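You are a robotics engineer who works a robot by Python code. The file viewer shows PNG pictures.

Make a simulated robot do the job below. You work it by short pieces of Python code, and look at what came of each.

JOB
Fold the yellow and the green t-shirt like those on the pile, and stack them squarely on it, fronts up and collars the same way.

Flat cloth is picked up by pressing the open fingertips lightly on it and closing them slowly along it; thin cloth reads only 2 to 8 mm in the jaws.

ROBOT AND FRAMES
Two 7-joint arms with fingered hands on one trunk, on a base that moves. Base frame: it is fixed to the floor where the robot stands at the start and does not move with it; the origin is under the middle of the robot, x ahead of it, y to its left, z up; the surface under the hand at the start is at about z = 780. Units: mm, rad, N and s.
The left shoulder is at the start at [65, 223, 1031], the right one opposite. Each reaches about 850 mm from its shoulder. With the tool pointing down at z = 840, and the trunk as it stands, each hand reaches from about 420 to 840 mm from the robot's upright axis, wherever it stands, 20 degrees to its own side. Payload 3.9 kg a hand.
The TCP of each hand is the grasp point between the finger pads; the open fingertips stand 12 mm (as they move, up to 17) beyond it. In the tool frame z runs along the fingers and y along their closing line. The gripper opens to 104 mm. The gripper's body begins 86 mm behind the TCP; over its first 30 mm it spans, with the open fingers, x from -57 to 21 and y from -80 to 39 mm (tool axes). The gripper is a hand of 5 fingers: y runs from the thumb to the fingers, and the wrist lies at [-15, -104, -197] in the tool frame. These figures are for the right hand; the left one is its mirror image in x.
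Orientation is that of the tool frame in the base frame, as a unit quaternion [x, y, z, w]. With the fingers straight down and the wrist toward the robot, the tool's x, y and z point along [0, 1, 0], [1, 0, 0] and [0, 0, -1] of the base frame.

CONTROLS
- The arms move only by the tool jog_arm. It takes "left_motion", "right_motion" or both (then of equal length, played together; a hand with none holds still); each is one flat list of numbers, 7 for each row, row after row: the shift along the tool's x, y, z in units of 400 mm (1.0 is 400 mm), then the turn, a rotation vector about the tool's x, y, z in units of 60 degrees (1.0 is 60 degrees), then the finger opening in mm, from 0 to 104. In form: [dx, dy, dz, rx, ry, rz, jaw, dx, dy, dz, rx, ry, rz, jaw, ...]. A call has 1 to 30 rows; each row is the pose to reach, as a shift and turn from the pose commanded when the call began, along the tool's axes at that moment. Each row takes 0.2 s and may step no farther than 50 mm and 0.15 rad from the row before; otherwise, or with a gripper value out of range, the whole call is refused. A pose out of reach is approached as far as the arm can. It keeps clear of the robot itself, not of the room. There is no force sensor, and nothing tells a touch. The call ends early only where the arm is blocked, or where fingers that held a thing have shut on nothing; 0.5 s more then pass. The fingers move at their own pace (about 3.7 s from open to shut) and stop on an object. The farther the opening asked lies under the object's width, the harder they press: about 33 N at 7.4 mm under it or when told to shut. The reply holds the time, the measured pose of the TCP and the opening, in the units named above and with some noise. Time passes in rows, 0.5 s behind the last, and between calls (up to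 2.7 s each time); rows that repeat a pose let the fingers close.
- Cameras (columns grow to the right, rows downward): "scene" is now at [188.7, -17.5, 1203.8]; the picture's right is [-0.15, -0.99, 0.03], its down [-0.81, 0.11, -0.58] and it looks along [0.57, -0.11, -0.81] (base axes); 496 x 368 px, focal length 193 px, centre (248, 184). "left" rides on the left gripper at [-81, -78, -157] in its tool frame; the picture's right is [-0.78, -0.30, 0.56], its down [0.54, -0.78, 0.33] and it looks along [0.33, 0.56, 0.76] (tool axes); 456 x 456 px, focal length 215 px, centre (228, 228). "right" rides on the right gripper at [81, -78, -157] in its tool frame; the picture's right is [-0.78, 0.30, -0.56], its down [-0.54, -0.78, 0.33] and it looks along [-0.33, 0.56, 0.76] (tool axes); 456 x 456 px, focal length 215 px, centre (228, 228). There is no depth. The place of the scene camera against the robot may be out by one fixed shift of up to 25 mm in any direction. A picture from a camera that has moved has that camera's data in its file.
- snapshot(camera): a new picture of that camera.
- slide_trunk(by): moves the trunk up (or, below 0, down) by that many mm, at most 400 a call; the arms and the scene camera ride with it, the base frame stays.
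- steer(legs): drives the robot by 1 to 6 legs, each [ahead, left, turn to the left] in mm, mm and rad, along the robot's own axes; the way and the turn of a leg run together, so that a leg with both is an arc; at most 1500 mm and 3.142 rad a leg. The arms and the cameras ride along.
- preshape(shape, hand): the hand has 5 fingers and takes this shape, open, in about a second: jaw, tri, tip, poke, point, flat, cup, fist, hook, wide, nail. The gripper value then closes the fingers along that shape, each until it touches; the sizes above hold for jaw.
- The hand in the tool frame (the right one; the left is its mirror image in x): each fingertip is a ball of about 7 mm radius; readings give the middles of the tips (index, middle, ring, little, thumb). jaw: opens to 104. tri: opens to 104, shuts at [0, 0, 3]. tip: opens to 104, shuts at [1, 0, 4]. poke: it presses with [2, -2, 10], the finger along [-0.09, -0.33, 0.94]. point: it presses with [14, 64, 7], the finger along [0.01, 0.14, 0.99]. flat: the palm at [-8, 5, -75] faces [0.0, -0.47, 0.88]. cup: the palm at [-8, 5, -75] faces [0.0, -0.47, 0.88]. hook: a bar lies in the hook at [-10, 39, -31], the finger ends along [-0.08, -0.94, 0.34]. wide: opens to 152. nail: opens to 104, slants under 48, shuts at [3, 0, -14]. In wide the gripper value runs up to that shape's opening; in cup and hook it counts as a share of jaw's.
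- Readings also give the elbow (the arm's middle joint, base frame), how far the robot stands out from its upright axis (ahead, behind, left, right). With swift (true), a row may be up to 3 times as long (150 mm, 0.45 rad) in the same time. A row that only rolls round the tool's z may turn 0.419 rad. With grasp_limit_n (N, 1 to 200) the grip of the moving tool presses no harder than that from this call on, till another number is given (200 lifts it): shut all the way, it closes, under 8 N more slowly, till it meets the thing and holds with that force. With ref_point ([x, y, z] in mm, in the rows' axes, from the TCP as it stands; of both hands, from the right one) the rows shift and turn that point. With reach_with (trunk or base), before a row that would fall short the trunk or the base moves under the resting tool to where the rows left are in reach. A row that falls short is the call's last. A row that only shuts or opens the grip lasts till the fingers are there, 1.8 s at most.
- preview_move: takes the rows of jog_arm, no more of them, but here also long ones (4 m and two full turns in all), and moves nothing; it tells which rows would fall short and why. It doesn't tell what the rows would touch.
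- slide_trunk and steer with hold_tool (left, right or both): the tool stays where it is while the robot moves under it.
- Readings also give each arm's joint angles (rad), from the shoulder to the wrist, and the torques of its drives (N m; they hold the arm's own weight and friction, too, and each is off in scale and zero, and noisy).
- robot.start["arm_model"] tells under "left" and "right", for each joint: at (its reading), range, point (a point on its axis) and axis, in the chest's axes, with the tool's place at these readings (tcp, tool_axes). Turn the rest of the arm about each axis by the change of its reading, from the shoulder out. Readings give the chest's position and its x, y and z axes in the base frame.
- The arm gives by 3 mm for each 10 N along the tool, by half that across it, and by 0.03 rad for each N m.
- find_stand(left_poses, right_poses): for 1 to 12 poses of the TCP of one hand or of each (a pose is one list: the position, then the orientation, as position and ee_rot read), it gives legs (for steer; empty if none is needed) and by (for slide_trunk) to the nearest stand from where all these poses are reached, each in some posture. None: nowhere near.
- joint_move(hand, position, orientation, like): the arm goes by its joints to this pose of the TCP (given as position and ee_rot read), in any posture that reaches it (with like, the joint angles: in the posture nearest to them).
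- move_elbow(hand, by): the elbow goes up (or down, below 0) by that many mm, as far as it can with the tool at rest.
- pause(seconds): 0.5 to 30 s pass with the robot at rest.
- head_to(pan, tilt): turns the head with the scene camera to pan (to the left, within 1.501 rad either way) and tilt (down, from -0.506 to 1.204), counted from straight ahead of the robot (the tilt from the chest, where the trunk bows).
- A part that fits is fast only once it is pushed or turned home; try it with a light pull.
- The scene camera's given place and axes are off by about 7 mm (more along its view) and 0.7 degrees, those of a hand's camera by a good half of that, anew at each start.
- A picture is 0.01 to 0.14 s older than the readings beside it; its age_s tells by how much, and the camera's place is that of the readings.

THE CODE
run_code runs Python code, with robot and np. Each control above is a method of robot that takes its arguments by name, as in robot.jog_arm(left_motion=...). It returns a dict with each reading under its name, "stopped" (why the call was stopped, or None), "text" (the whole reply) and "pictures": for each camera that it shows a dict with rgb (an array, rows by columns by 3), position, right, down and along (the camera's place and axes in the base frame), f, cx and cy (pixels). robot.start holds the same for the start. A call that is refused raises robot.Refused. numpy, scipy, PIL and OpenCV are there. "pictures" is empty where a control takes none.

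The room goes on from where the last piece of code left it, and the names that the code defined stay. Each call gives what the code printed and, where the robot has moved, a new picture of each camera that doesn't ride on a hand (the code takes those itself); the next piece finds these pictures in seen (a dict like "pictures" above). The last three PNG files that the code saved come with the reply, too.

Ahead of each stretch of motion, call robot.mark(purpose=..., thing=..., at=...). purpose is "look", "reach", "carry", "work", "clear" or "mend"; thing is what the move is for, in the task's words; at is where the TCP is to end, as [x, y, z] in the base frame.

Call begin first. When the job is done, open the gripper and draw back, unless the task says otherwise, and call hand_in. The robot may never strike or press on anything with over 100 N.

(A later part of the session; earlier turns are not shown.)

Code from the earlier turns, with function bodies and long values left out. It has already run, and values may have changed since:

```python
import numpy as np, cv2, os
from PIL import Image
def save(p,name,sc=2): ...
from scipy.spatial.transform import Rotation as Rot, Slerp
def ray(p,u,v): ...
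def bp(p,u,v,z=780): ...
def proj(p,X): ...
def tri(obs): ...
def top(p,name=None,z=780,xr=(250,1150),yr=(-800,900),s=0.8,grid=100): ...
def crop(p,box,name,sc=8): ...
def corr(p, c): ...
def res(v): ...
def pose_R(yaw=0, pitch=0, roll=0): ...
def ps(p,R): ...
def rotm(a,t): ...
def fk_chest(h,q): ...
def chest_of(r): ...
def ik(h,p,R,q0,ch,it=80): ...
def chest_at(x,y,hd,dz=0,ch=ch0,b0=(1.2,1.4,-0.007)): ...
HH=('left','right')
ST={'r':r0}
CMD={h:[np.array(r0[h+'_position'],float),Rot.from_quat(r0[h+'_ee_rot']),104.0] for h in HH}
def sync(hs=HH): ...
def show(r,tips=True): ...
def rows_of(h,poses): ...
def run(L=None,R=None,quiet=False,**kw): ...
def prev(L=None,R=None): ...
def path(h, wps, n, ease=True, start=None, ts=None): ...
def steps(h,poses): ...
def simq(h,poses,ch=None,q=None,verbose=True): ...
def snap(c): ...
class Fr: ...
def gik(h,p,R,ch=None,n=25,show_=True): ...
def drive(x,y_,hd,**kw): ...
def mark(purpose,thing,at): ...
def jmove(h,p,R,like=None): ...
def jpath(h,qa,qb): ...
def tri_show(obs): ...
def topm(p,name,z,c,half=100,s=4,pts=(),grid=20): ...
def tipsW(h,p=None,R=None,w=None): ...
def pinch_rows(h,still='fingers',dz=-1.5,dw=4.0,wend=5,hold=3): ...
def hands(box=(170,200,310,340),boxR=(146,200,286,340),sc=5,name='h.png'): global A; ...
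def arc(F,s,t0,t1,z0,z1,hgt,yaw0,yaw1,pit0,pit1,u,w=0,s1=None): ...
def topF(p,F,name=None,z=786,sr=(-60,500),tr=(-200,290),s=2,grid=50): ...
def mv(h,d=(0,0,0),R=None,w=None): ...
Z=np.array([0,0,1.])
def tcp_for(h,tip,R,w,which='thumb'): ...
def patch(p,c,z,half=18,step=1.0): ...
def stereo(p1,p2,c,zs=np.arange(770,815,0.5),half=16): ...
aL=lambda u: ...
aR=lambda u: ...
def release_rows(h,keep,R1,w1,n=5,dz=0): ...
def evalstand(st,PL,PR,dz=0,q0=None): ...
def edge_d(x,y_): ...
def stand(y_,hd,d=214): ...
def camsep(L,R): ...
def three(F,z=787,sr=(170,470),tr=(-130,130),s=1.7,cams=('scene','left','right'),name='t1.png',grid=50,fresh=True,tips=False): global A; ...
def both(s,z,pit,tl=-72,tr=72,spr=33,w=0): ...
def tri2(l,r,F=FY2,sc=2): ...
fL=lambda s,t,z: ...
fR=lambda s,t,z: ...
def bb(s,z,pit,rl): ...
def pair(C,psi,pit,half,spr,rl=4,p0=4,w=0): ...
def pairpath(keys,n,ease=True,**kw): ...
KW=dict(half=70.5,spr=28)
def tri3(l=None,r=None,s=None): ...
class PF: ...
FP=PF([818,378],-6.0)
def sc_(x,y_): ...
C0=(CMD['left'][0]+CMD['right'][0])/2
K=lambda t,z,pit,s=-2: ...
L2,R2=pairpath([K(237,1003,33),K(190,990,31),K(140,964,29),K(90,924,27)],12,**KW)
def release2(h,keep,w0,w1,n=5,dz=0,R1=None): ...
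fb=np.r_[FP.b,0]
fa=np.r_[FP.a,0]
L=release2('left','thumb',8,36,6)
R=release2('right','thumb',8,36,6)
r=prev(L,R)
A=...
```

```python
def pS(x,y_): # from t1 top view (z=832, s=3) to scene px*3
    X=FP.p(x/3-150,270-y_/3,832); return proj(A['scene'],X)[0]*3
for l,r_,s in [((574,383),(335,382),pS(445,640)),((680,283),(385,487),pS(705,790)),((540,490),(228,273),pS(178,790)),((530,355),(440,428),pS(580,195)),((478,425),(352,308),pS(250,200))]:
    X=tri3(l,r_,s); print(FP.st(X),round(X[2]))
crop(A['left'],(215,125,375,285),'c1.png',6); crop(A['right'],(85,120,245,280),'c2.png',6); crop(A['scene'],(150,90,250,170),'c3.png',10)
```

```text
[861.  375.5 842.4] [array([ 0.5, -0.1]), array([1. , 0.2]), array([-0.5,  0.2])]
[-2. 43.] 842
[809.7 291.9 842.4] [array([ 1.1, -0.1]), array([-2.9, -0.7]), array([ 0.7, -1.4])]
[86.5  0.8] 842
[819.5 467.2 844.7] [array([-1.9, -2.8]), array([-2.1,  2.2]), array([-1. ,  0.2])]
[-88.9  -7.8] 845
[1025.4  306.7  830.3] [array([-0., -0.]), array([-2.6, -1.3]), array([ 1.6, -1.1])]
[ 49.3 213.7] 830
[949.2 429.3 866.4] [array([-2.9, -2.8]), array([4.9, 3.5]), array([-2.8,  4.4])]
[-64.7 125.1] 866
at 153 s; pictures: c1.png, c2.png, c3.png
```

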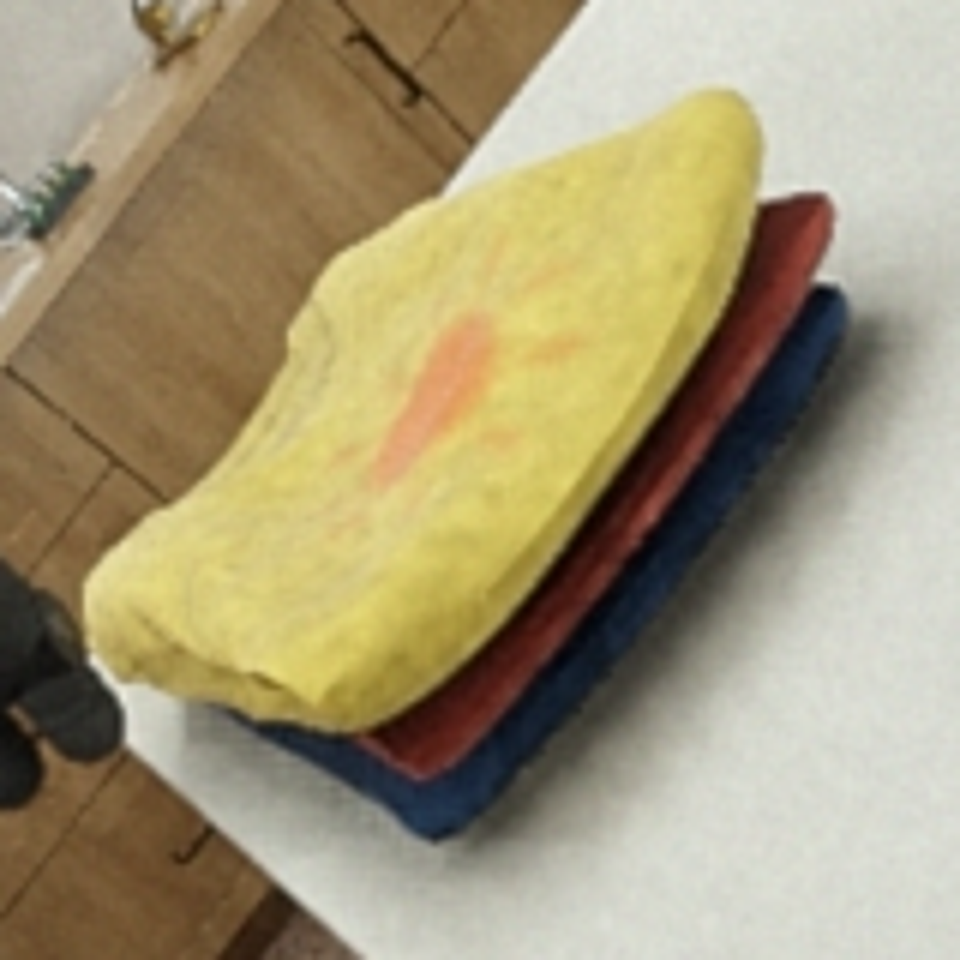

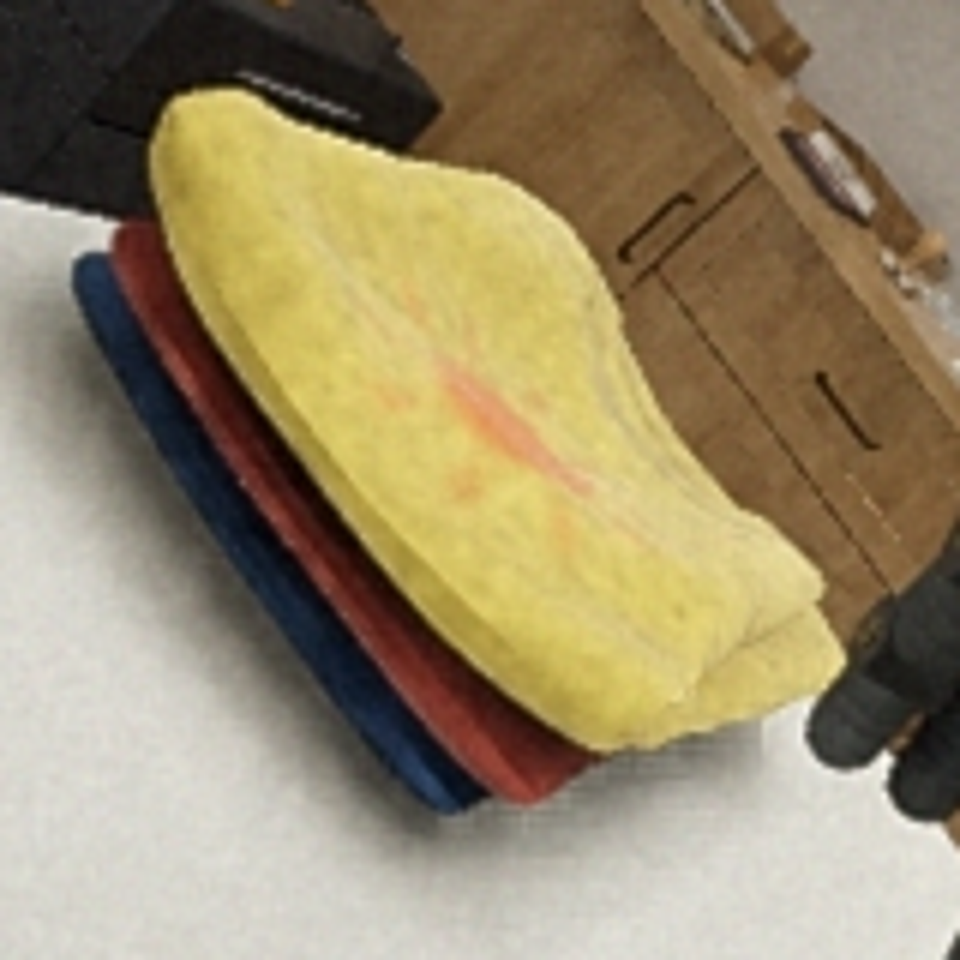

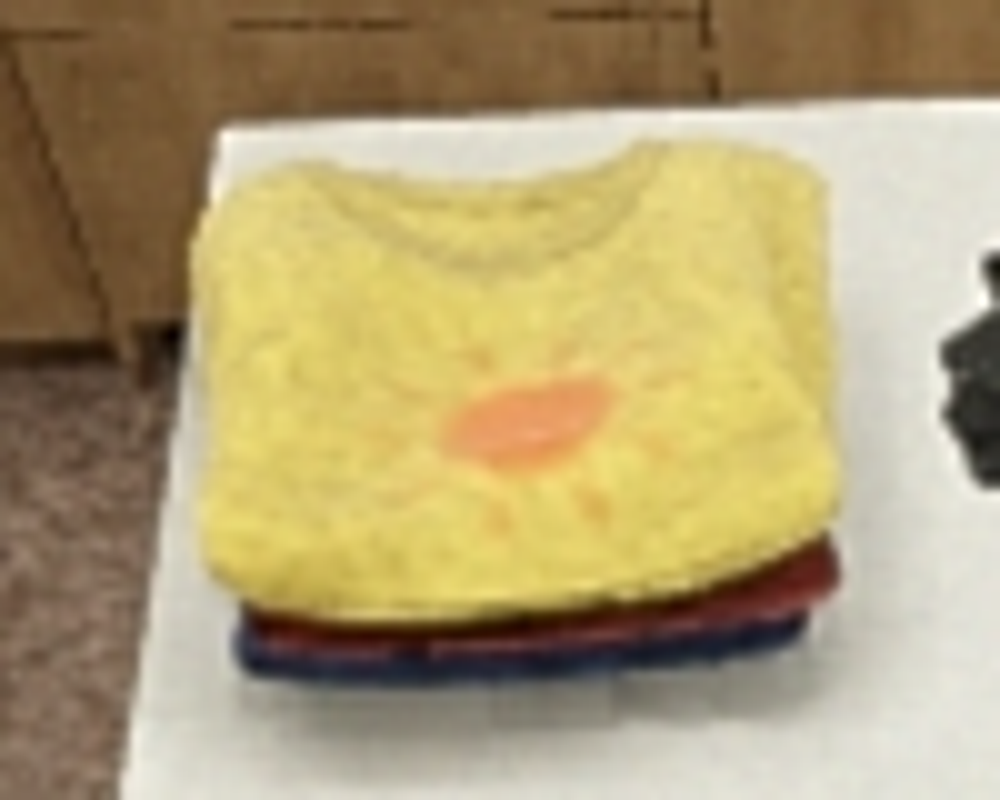

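```python
def patpose(z,t=60,hs=66): return pair(FP.p(-2,t,z),-6,0,half=hs,spr=13,rl=13,p0=1,w=100)
a_,b_=patpose(836); print(camsep(a_,b_),[FP.st(q) for q in tipsW('left',*a_)],np.round(tipsW('left',*a_)[:,2]-7))
h1=patpose(885)
L=path('left',[(h1[0][0]+[-30,20,15],h1[0][1],85),h1[0],a_],16); R=path('right',[(h1[1][0]+[-30,-20,15],h1[1][1],85),h1[1],b_],16)
L+=[L[-1]]*3; R+=[R[-1]]*3
u1=pair(FP.p(-2,-40,930),-6,8,half=150,spr=10,rl=5,p0=1,w=100)
L+=path('left',[patpose(880)[0],u1[0]],9,start=L[-1]); R+=path('right',[patpose(880)[1],u1[1]],9,start=R[-1])
print(steps('left',L),min(camsep(x,y_) for x,y_ in zip(L,R)))
r=prev(L,R)
if 'short' not in r['text']:
    mark('work','yellow t-shirt, pat it flat on the pile',a_[0])
    run(L,R)
    A={c:snap(c) for c in ('left','right','scene')}
    for c in HH: save(A[c],c+'.png')
    topF(A['scene'],FP,'t1.png',z=832,sr=(-150,150),tr=(-70,270),s=3)
```

```text
83.0 [array([-48.6, 114.1]), array([-64.7, 117.8]), array([-80.4,   3.4])] [827. 824. 825.]
(np.float64(29.29374526841602), 0.09177079656845205) 83.0
every row is in reach
left fingertips at the last pose, as now bent (base frame): [[816.0, 520.0, 930.0], [821.0, 536.0, 929.0], [826.0, 552.0, 931.0], [830.0, 568.0, 943.0], [769.0, 540.0, 923.0]]
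right fingertips at the last pose, as now bent (base frame): [[788.0, 243.0, 930.0], [789.0, 226.0, 929.0], [791.0, 209.0, 932.0], [792.0, 193.0, 943.0], [738.0, 233.0, 923.0]]
left  p=[793.9 533.3 929.5] d=[-0.2 -0.  -0.5] dR=[-0.003 -0.001  0.003] w=99.0
   tips(tool) i,m,t [[-5.7, 57.4, 3.7], [10.6, 57.1, 3.9], [0.2, -57.8, 1.4]]  low z [928.2 926.9 928.4 945.7 912.1]  q [1.819, 0.901, -1.396, 1.969, 1.075, -1.223, 0.988]  tau [11.63, -0.06, 6.95, -0.88, -0.31, 0.47, -0.07]
right p=[763.6 234.9 930.1] d=[ 0.9 -0.1  0.1] dR=[-0.002 -0.002 -0.   ] w=97.3
   tips(tool) i,m,t [[5.8, 54.5, 4.1], [-10.7, 57.3, 4.0], [0.4, -58.0, 2.2]]  low z [927.9 927.5 928.9 947.2 911.9]  q [1.857, 0.819, -1.445, 1.943, 1.066, -1.22, 1.033]  tau [14.12, -0.84, 7.9, -0.78, -0.77, 0.33, -0.03]
t 159.1 base [207.1, 431.7, -0.115] chest [236.7, 431.1, 1040.4]
at 159 s; pictures: scene, left.png, right.png, t1.png
```

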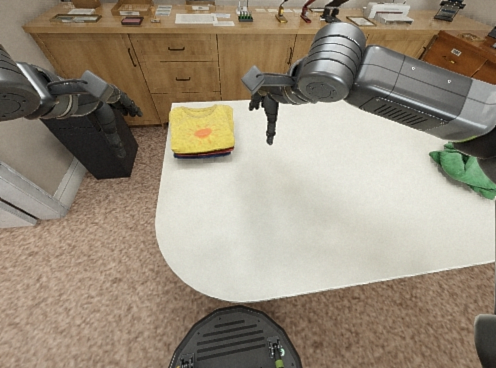

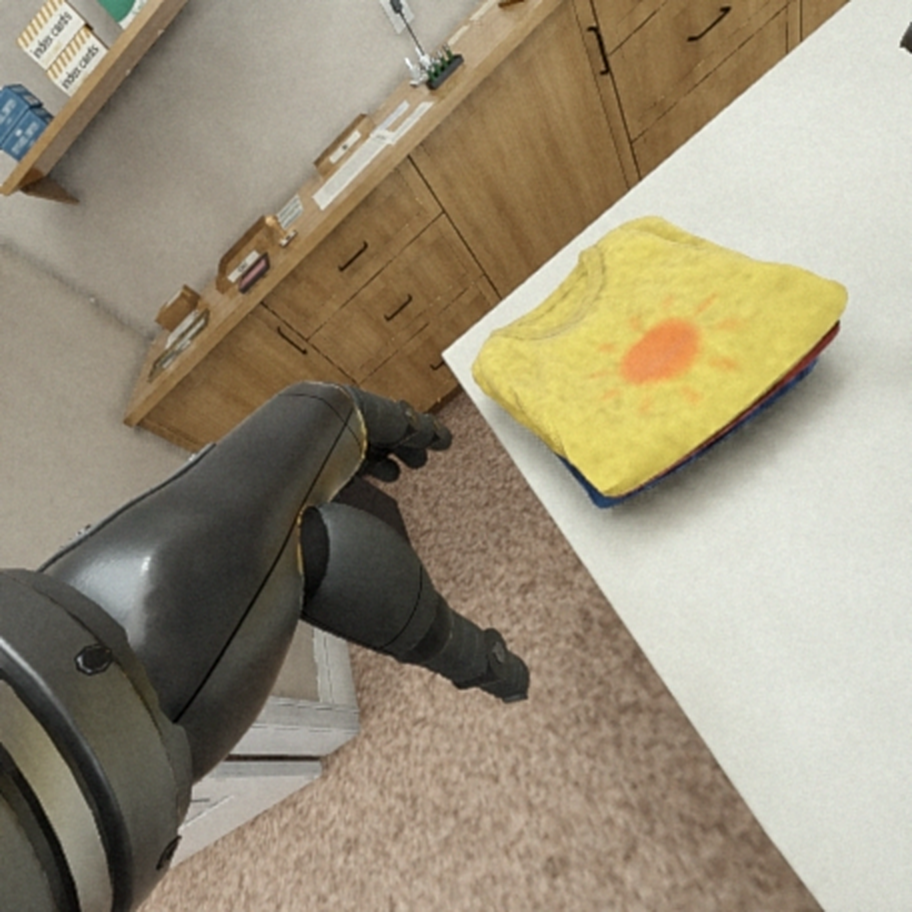

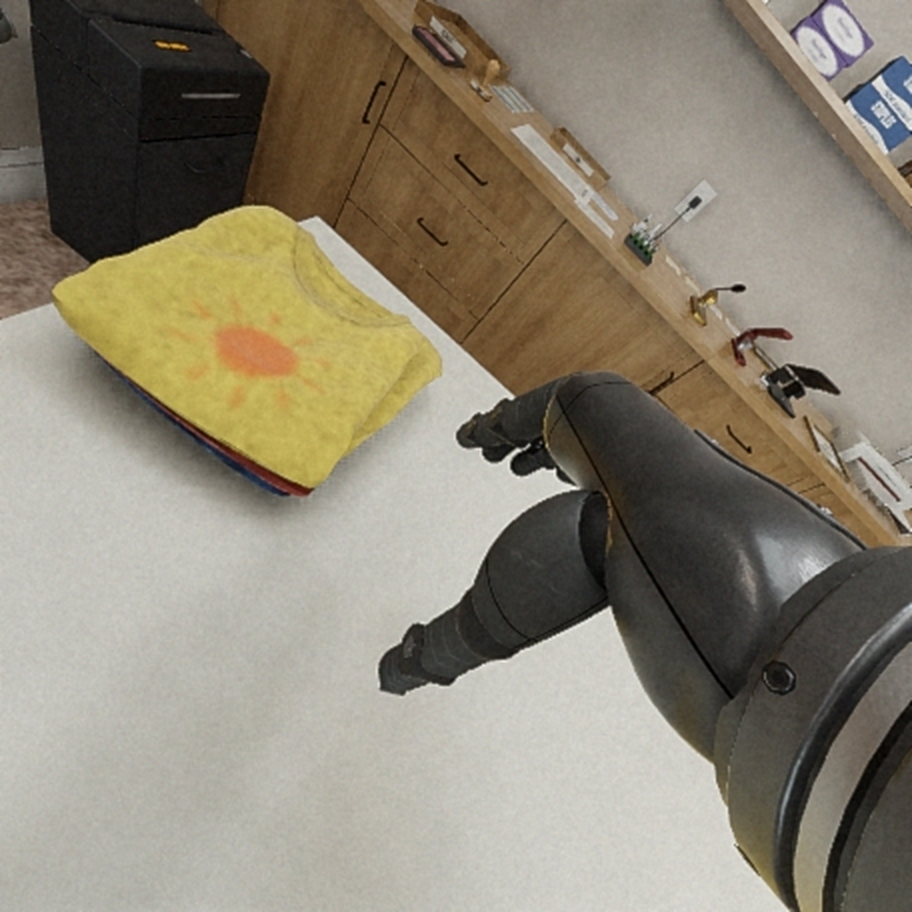

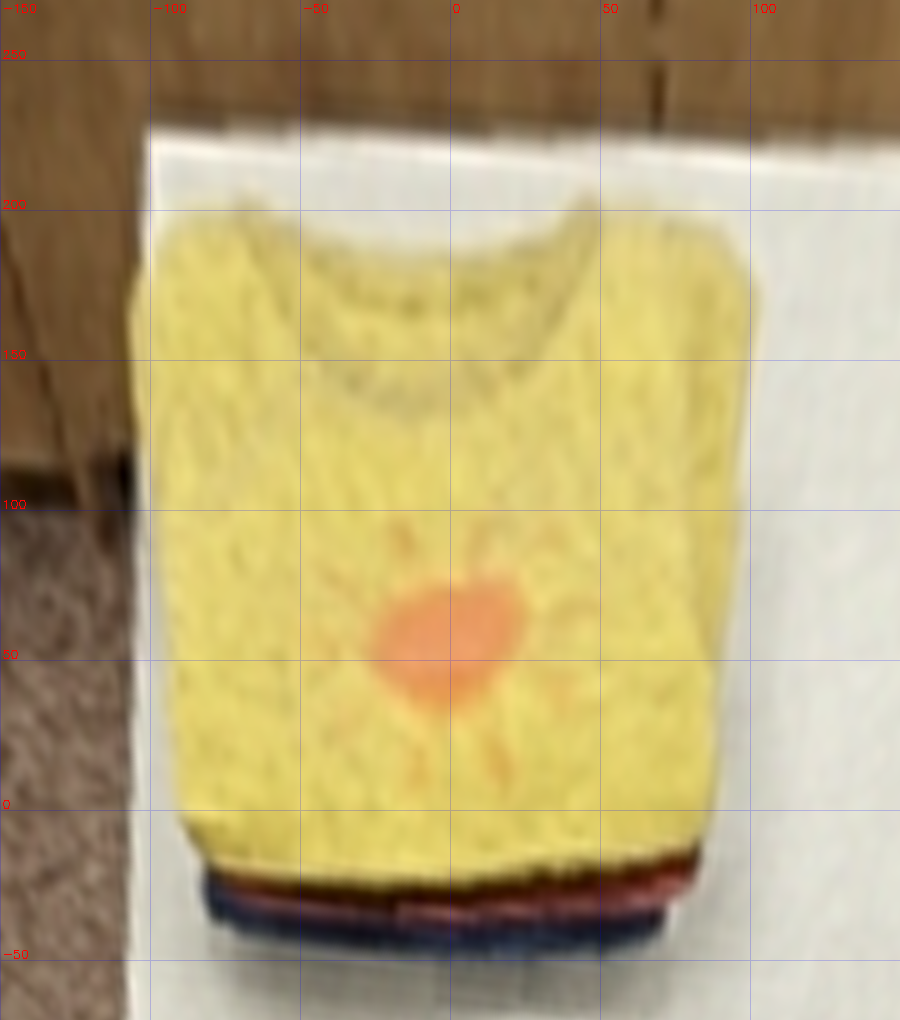

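```python
mark('reach','green t-shirt',[560,-400,900])
drive(10,-325,-0.12)
A={c:snap(c) for c in ('left','right','scene')}
for c in HH: save(A[c],c+'.png')
crop(A['scene'],(160,110,300,230),'c1.png',8)
```

```text
left  p=[ 598.5 -223.1  929.1] d=[0. 0. 0.] dR=[0. 0. 0.] w=99.0
right p=[ 565.1 -521.2  929.8] d=[0. 0. 0.] dR=[0. 0. 0.] w=97.3
t 163.4 base [14.9, -316.4, -0.127] chest [40.9, -319.9, 1040.4]
at 163 s; pictures: scene, left.png, right.png, c1.png
```

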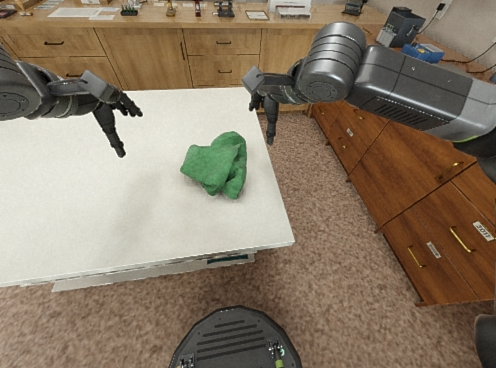

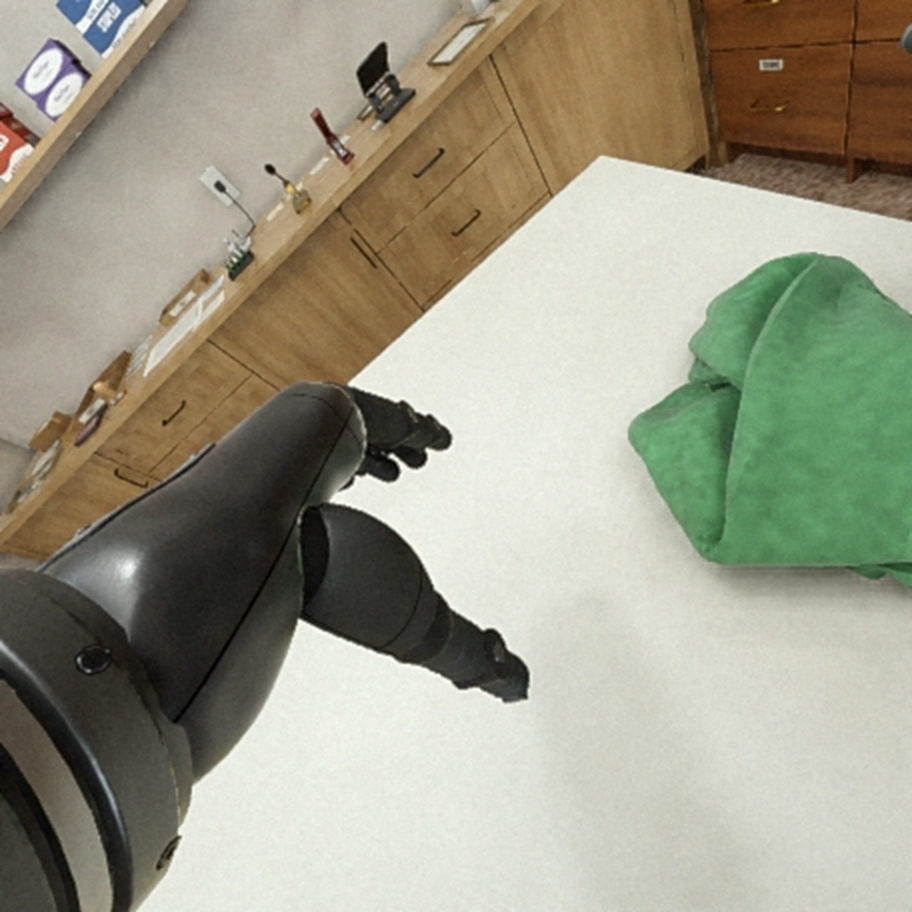

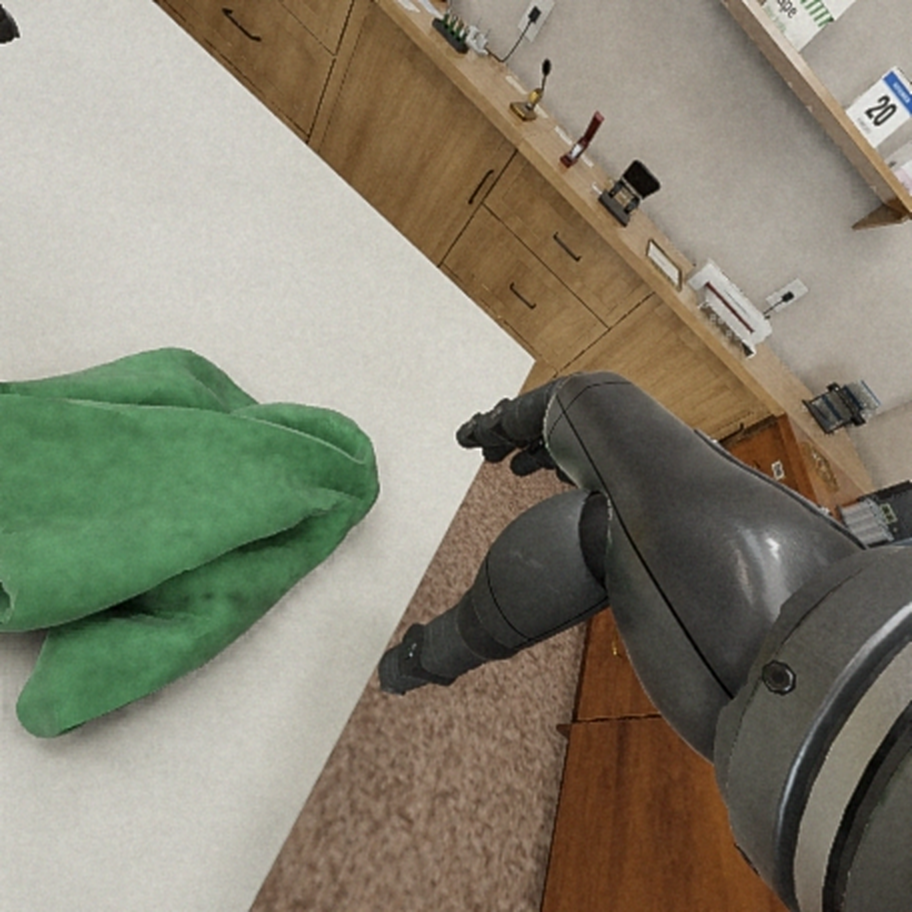

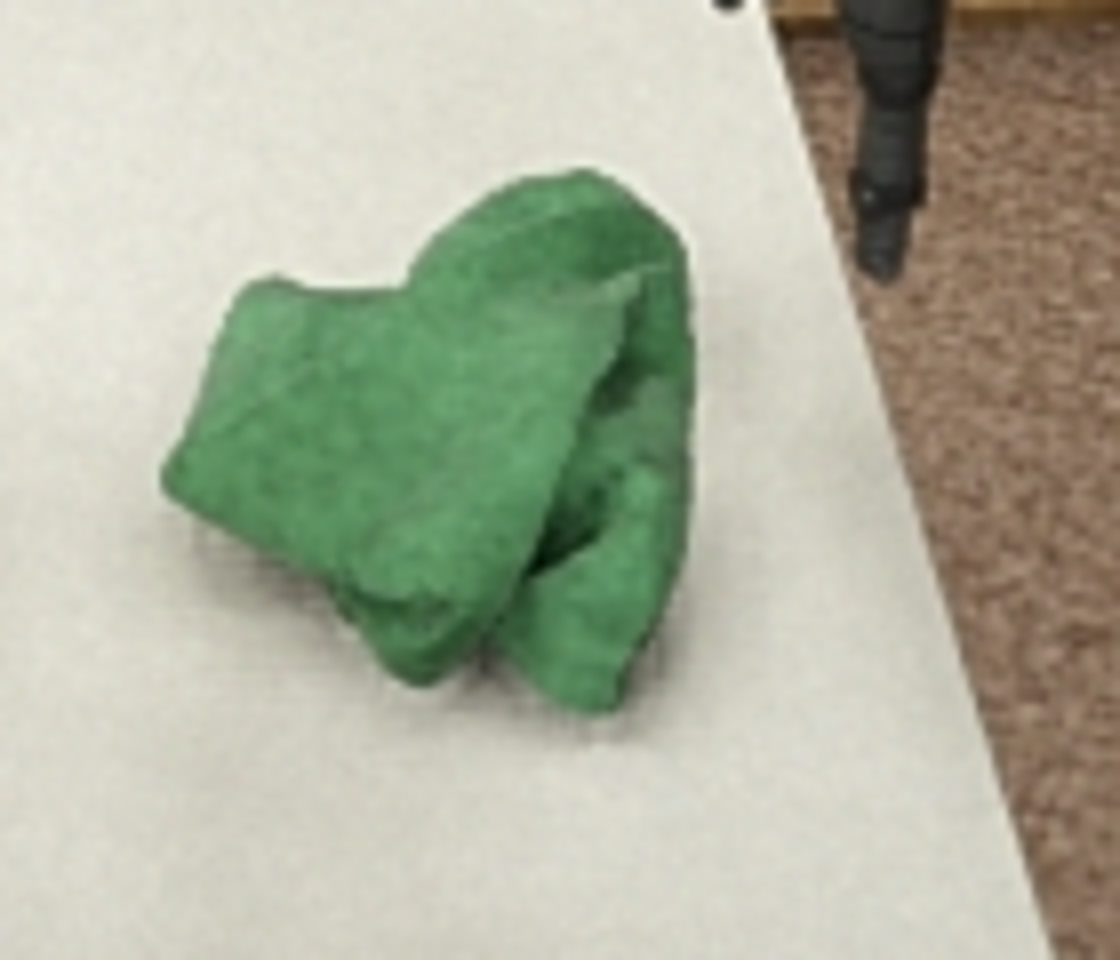

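```python
def enh(p,box,name=None,sc=5,gain=3.0,sig=6):
    im=np.asarray(p['rgb']).astype(np.float32)[box[1]:box[3],box[0]:box[2]]
    im=cv2.resize(im,None,fx=sc,fy=sc,interpolation=cv2.INTER_CUBIC)
    im=cv2.GaussianBlur(im,(0,0),sc*0.4)
    g=im[...,1]; m=((im[...,1]-im[...,0])>12).astype(np.float32)
    bl=cv2.GaussianBlur(g*m,(0,0),sig*sc)/np.maximum(cv2.GaussianBlur(m,(0,0),sig*sc),1e-3)
    k=np.where(m>0,np.clip(150*(1+gain*(g/np.maximum(bl,1)-1)),0,255)/np.maximum(g,1),1)
    out=np.clip(im*k[...,None],0,255).astype(np.uint8)
    if name: Image.fromarray(out).save(name)
    return out
enh(A['left'],(300,115,456,305),'c1.png'); enh(A['right'],(0,160,200,380),'c2.png')
for st in [(560,-400),(600,-420),(520,-400),(600,-350),(630,-440),(540,-350)]:
    print(st,stereo(A['right'],A['scene'],st,zs=np.arange(785,880,1.5),half=18))
tri3((712,560),None,((160+165/8)*3,(110+485/8)*3)); tri3((630,435),None,((160+255/8)*3,(110+283/8)*3)); tri3(None,(45,735),((160+600/8)*3,(110+712/8)*3)); tri3((820,255),(350,505),((160+660/8)*3,(110+265/8)*3)); tri3(None,(3,600),((160+440/8)*3,(110+600/8)*3))
```

```text
(560, -400) (0.5, 828.5, 1)
(600, -420) (0.7, 834.5, 1)
(520, -400) (0.83, 807.5, 1)
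(600, -350) (0.67, 836.0, -4)
(630, -440) (0.4, 803.0, -1)
(540, -350) (-1, None, None)
[ 556.4 -303.7  817.8] [array([ 0.3, -1.4]), array([-0.5,  0.4])]
[ 660.9 -340.5  801.3] [array([ 0.1, -2.9]), array([-0.8,  1.2])]
[ 456.2 -427.8  784.3] [array([-0.2, -0.2]), array([0.1, 0. ])]
[ 633.2 -493.4  814.2] [array([9.1, 8.4]), array([ 5.2, -5.5]), array([-0.5, -1.6])]
[ 490.2 -383.6  816.9] [array([0.2, 0.5]), array([-0.2, -0.1])]
at 163 s; pictures: c1.png, c2.png
```

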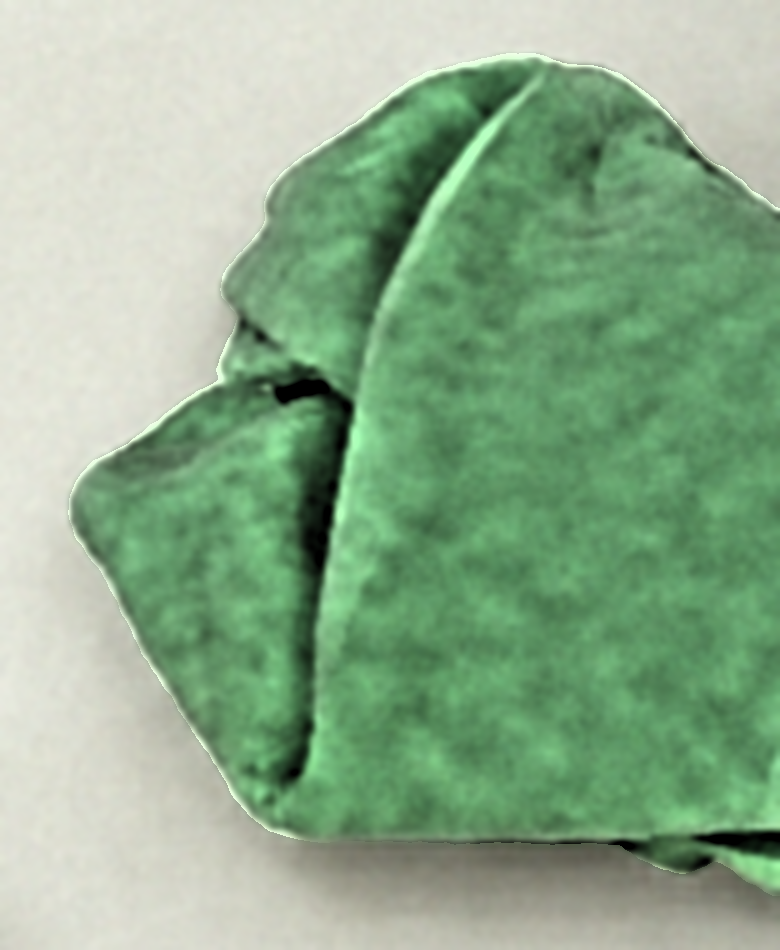

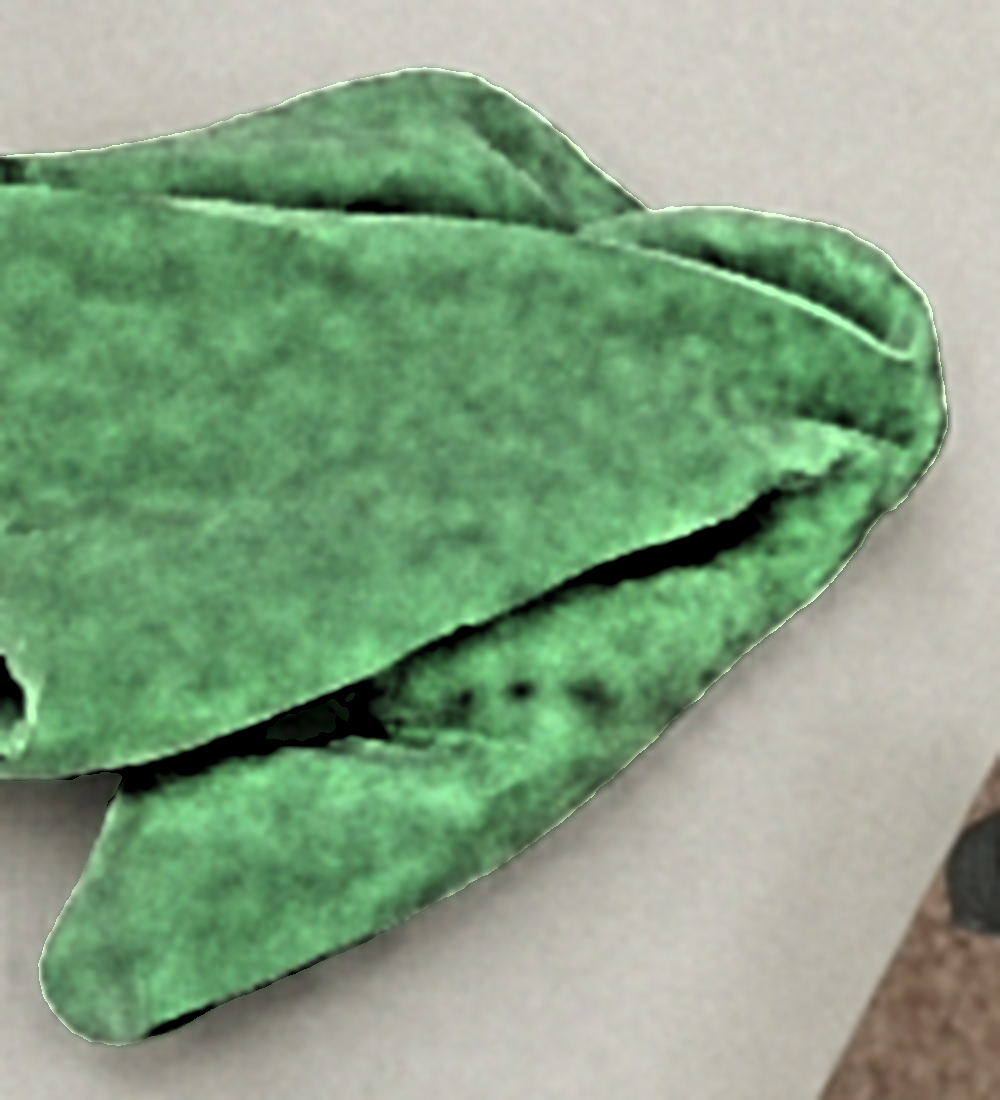

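```python
Rg=pose_R(-5,3,0)
R=path('right',[([490,-460,900],pose_R(0,4,2),65),([474,-428,845],Rg,50)],10)
r=prev(R=R)
if 'short' not in r['text']:
    mark('reach','green t-shirt, sleeve tip',[474,-428,795])
    A0=dict(A)
    run(R=R); A={c:snap(c) for c in ('left','right','scene')}
    save(A['right'],'right.png'); enh(A['right'],(110,170,300,380),'c2.png')
    topm(A['right'],'t1.png',790,(480,-428),90,4.5,tipsW('right'))
```

```text
every row is in reach
right fingertips at the last pose, as now bent (base frame): [[529.0, -427.0, 844.0], [530.0, -444.0, 844.0], [529.0, -461.0, 847.0], [525.0, -476.0, 866.0], [416.0, -423.0, 840.0]]
left  p=[ 598.3 -223.6  929.4] d=[-0.2 -0.5  0.3] dR=[-0.001 -0.003  0.001] w=99.0
   tips(tool) i,m,t [[-5.7, 57.4, 3.7], [10.6, 57.1, 3.9], [0.2, -57.8, 1.4]]  low z [928.  926.7 928.3 945.5 912. ]  q [1.817, 0.899, -1.396, 1.969, 1.079, -1.223, 0.988]  tau [10.75, 0.57, 7.46, -0.45, -0.34, 0.51, 0.05]
right p=[ 473.4 -428.3  845. ] d=[-0.6 -0.3  0. ] dR=[ 0.001 -0.003  0.002] w=48.2
   tips(tool) i,m,t [[6.2, 30.9, 4.3], [-9.6, 30.4, 3.2], [0.3, -30.5, 2.5]]  low z [835.4 836.5 838.9 852.2 833.8]  q [1.772, 0.548, -1.571, 2.187, 0.88, -1.588, 1.595]  tau [13.86, 0.52, 7.24, 0.27, -0.87, -0.07, 0.03]
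t 165.9 base [14.9, -316.4, -0.127] chest [40.5, -320.1, 1041.1]
at 166 s; pictures: scene, right.png, c2.png, t1.png
```

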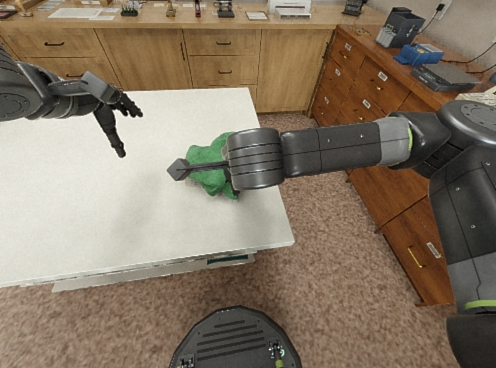

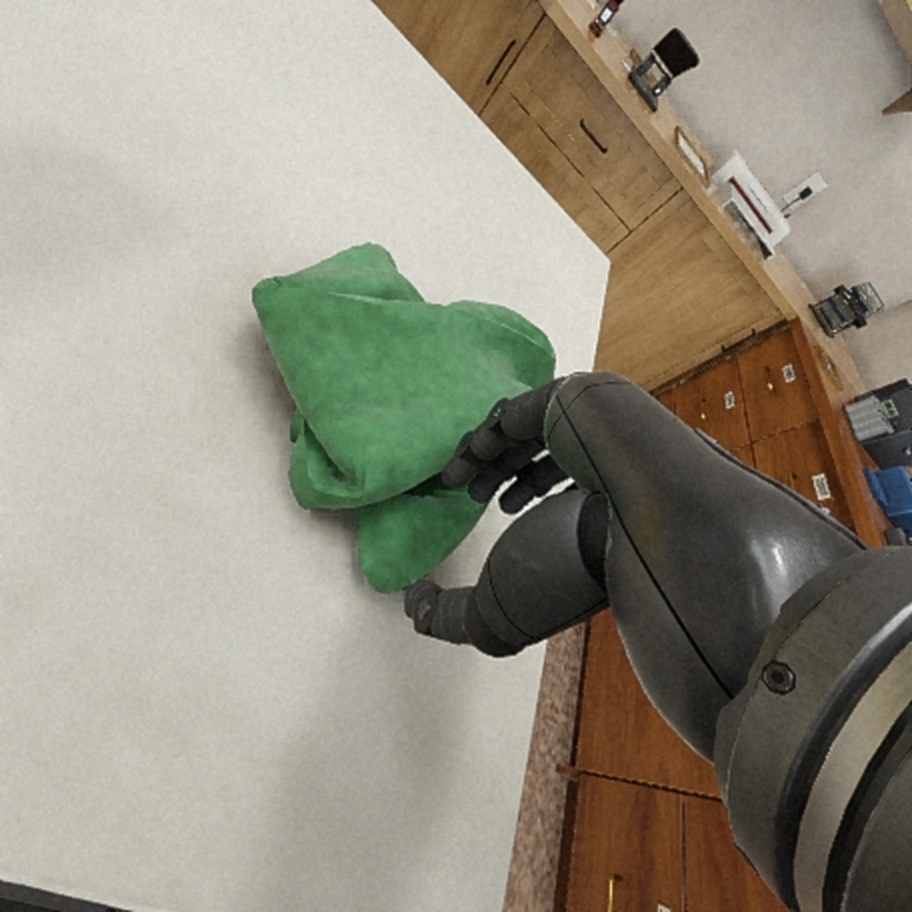

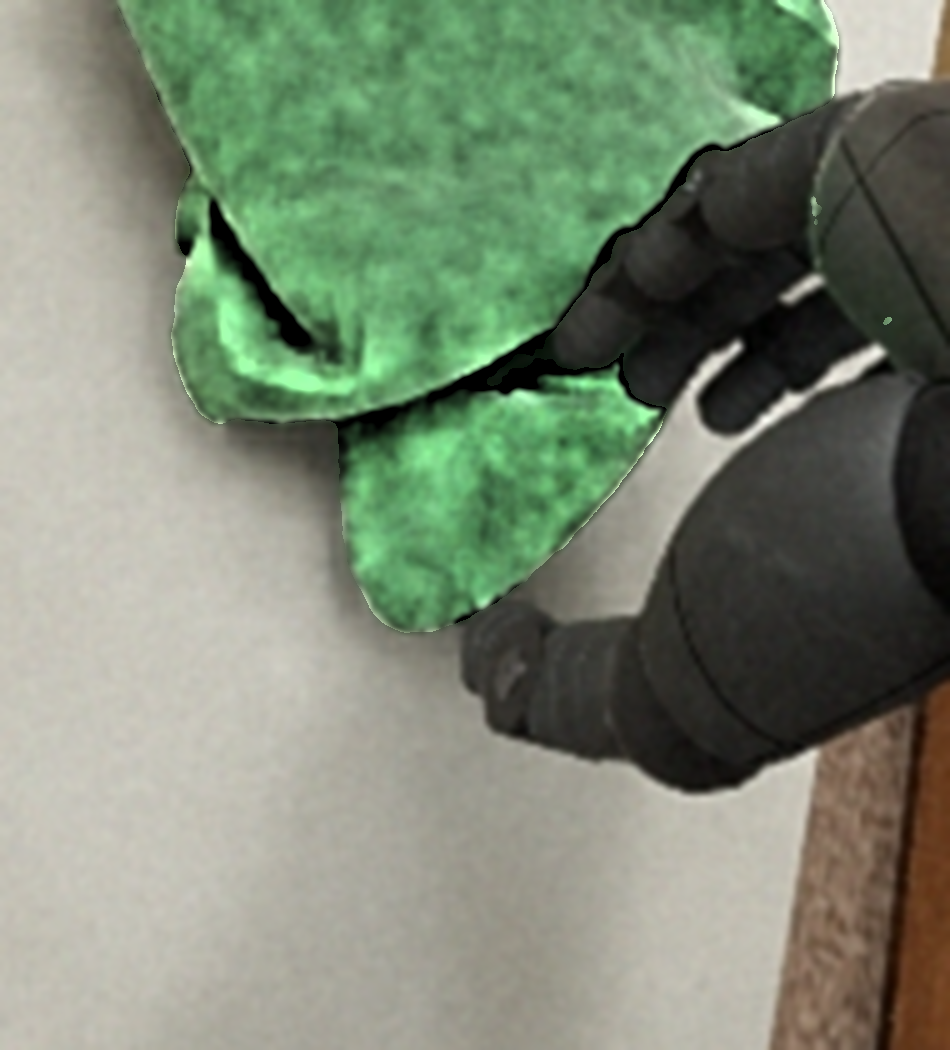

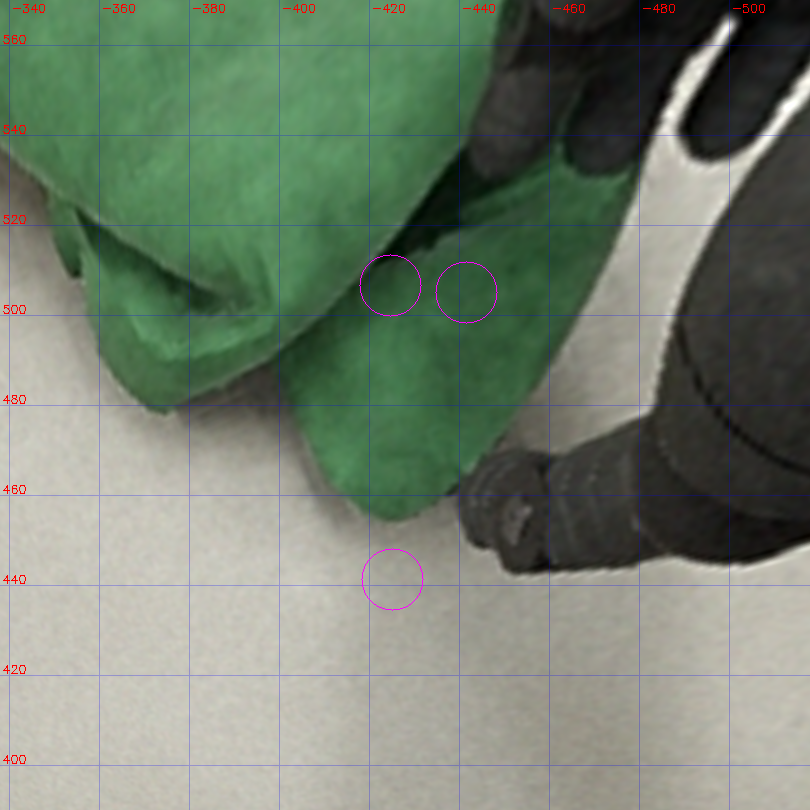

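```python
Rg=pose_R(-5,7,0)
run(R=path('right',[([470,-427,794],Rg,36)],6),quiet=True)
run(R=pinch_rows('right','fingers',dz=-0.5,wend=6,dw=4.5),grasp_limit_n=14)
mark('work','green t-shirt, lift it by the sleeve to let it unfold',[600,-330,1340])
run(R=path('right',[([495,-425,860],pose_R(-3,10,0),0),([525,-410,950],pose_R(0,18,0),0)],9))
A={c:snap(c) for c in ('left','right','scene')}
for c in HH: save(A[c],c+'.png')
```

```text
left  p=[ 598.3 -223.5  929.4] d=[-0.2 -0.4  0.3] dR=[-0.001 -0.003  0.001] w=99.0
   tips(tool) i,m,t [[-5.7, 57.4, 3.7], [10.6, 57.1, 3.9], [0.2, -57.8, 1.4]]  low z [928.  926.7 928.3 945.5 912. ]  q [1.819, 0.899, -1.396, 1.967, 1.079, -1.223, 0.986]  tau [10.4, 0.67, 6.94, -0.61, -0.3, 0.58, -0.07]
right p=[ 484.6 -428.7  794.5] d=[-0.3 -0.4  1. ] dR=[-0.     0.    -0.001] w=10.6
   tips(tool) i,m,t [[5.2, 12.4, 4.1], [-11.6, 13.1, 2.7], [0.4, -5.2, -0.3]]  low z [784.9 786.4 787.  800.8 787.2]  q [1.689, 0.539, -1.693, 2.173, 0.66, -1.527, 1.665]  tau [13.27, -0.21, 6.46, 0.23, -0.68, -0.27, -0.03]
t 170.6 base [14.9, -316.4, -0.127] chest [40.4, -320.1, 1040.7]
left  p=[ 598.4 -223.4  929.2] d=[-0.1 -0.3  0.1] dR=[0. 0. 0.] w=99.0
   tips(tool) i,m,t [[-5.7, 57.4, 3.7], [10.6, 57.1, 3.9], [0.2, -57.8, 1.4]]  low z [927.7 926.4 927.9 945.1 912. ]  q [1.817, 0.899, -1.396, 1.967, 1.079, -1.223, 0.988]  tau [10.83, 0.08, 7.51, 0.15, -0.35, 0.48, 0.03]
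right p=[ 524.8 -410.4  950.8] d=[-0.2 -0.4  0.8] dR=[ 0.    -0.004 -0.001] w=8.1
   tips(tool) i,m,t [[5.2, 12.4, 4.1], [-11.4, 10.6, 2.4], [2.1, -4.4, 0.7]]  low z [943.8 944.8 944.9 958.  941.8]  q [1.937, 0.513, -1.501, 2.124, 0.82, -1.541, 1.489]  tau [14.09, 0.59, 7.44, -0.9, -1.23, 0.05, 0.07]
t 173.0 base [14.9, -316.4, -0.127] chest [40.4, -320.0, 1041.2]
at 173 s; pictures: scene, left.png, right.png
```

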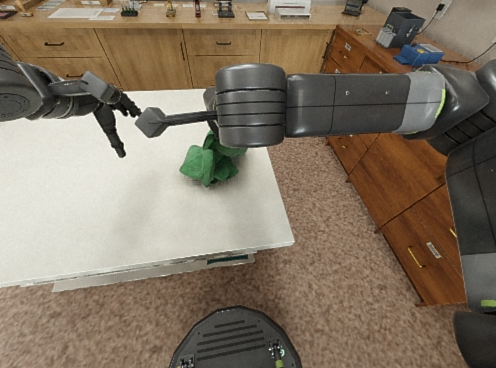

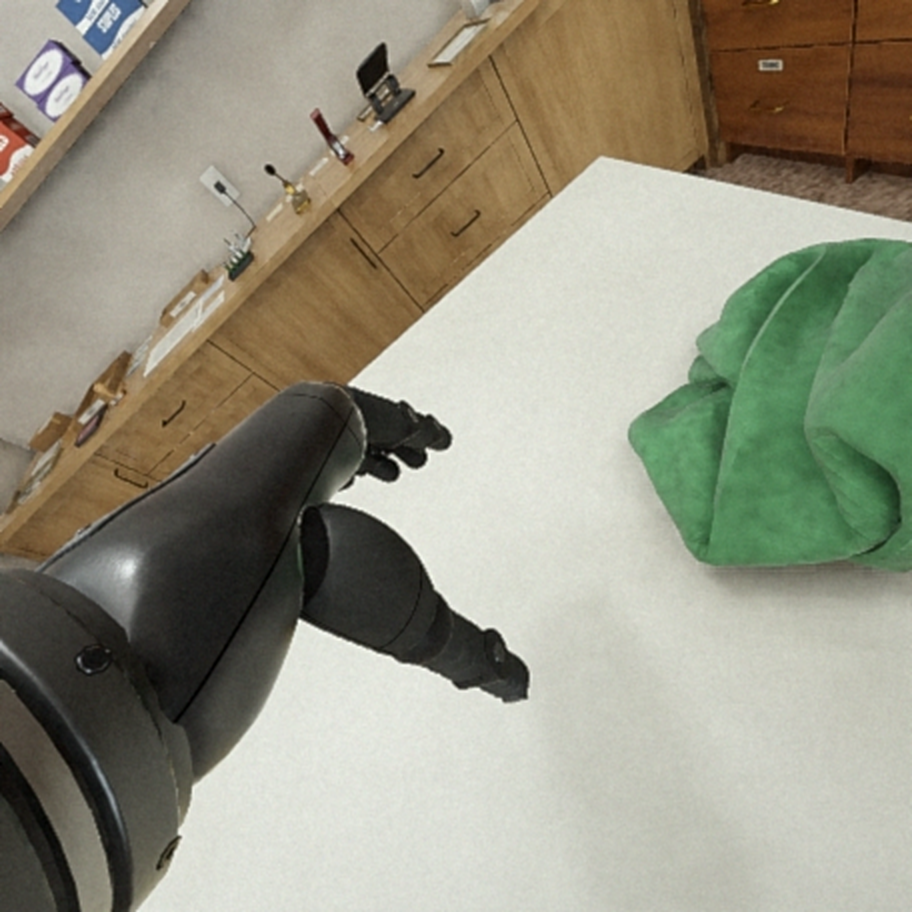

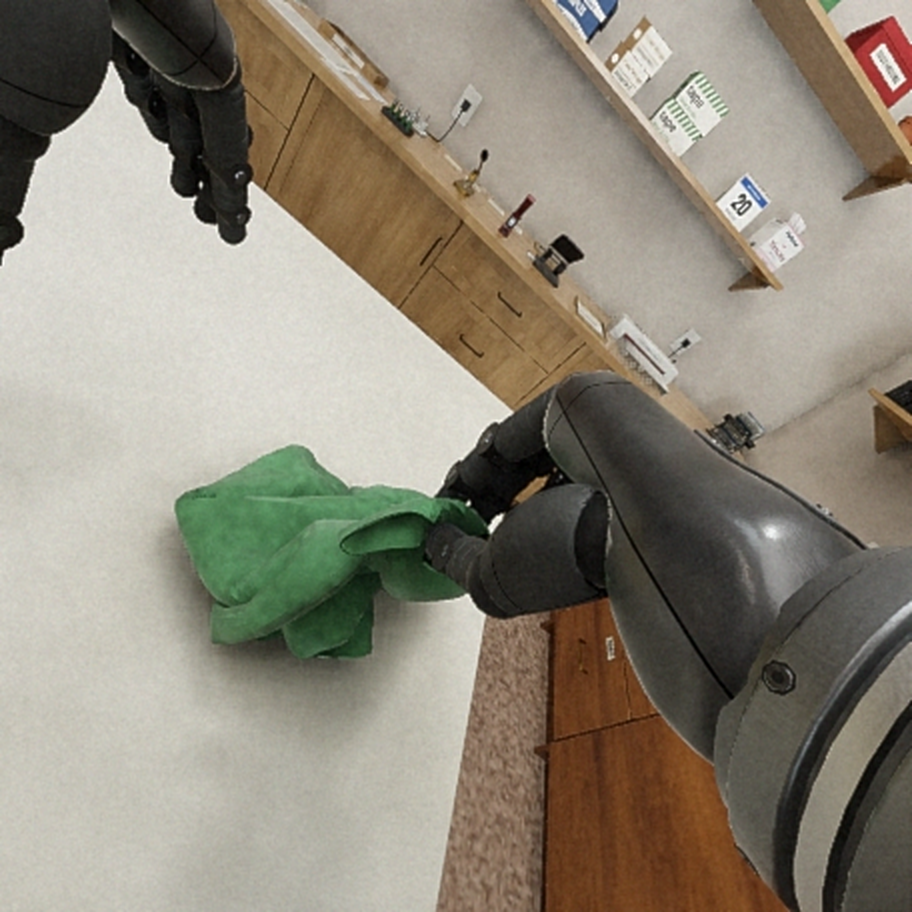

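```python
R=path('right',[([600,-385,1120],pose_R(5,35,0),0),([650,-350,1370],pose_R(12,60,0),0)],18)
L=path('left',[([540,-120,960],pose_R(-48,32,0),80)],18)
print(steps('right',R),steps('left',L))
r=prev(L,R)
if 'short' not in r['text']:
    run(L,R)
    r=robot.head_to(pan=0.05,tilt=0.12); ST['r']=r
    A={c:snap(c) for c in ('left','right','scene')}
    for c in HH: save(A[c],c+'.png')
    save(A['scene'],'scene.png',3)
```

```text
(np.float64(30.546440807247844), 0.05295554189522163) (np.float64(8.486058396190467), 0.04584562737049078)
every row is in reach
left fingertips at the last pose, as now bent (base frame): [[568.0, -162.0, 988.0], [581.0, -151.0, 987.0], [593.0, -138.0, 990.0], [596.0, -119.0, 1005.0], [508.0, -86.0, 928.0]]
right fingertips at the last pose, as now bent (base frame): [[657.0, -344.0, 1379.0], [659.0, -360.0, 1378.0], [658.0, -376.0, 1375.0], [652.0, -393.0, 1383.0], [648.0, -349.0, 1366.0]]
left  p=[ 539.5 -120.5  960.3] d=[-0.5 -0.5  0.3] dR=[-0.004 -0.001  0.005] w=80.4
   tips(tool) i,m,t [[-5.7, 47.5, 4.6], [10.7, 46.6, 3.8], [-0.7, -48.3, 3.0]]  low z [974.7 974.9 978.6 987.8 925. ]  q [1.644, 1.522, -1.307, 2.119, 1.848, -0.501, -0.22]  tau [5.81, 1.32, 7.56, 0.12, 0.35, 1.06, 0.02]
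right p=[ 649.  -350.  1370.1] d=[-1.   0.   0.1] dR=[-0.001 -0.001 -0.004] w=8.2
   tips(tool) i,m,t [[4.6, 13.1, 3.9], [-11.4, 10.6, 2.4], [1.0, -3.9, -0.3]]  low z [1372.5 1371.1 1368.6 1375.9 1359.9]  q [2.34, 0.229, -1.258, 1.262, 0.724, -0.963, 0.99]  tau [15.26, 1.79, 6.38, -2.32, -0.99, 0.64, 0.03]
t 177.9 base [14.9, -316.4, -0.127] chest [40.5, -319.0, 1039.9]
at 179 s; pictures: scene, left.png, right.png, scene.png
```

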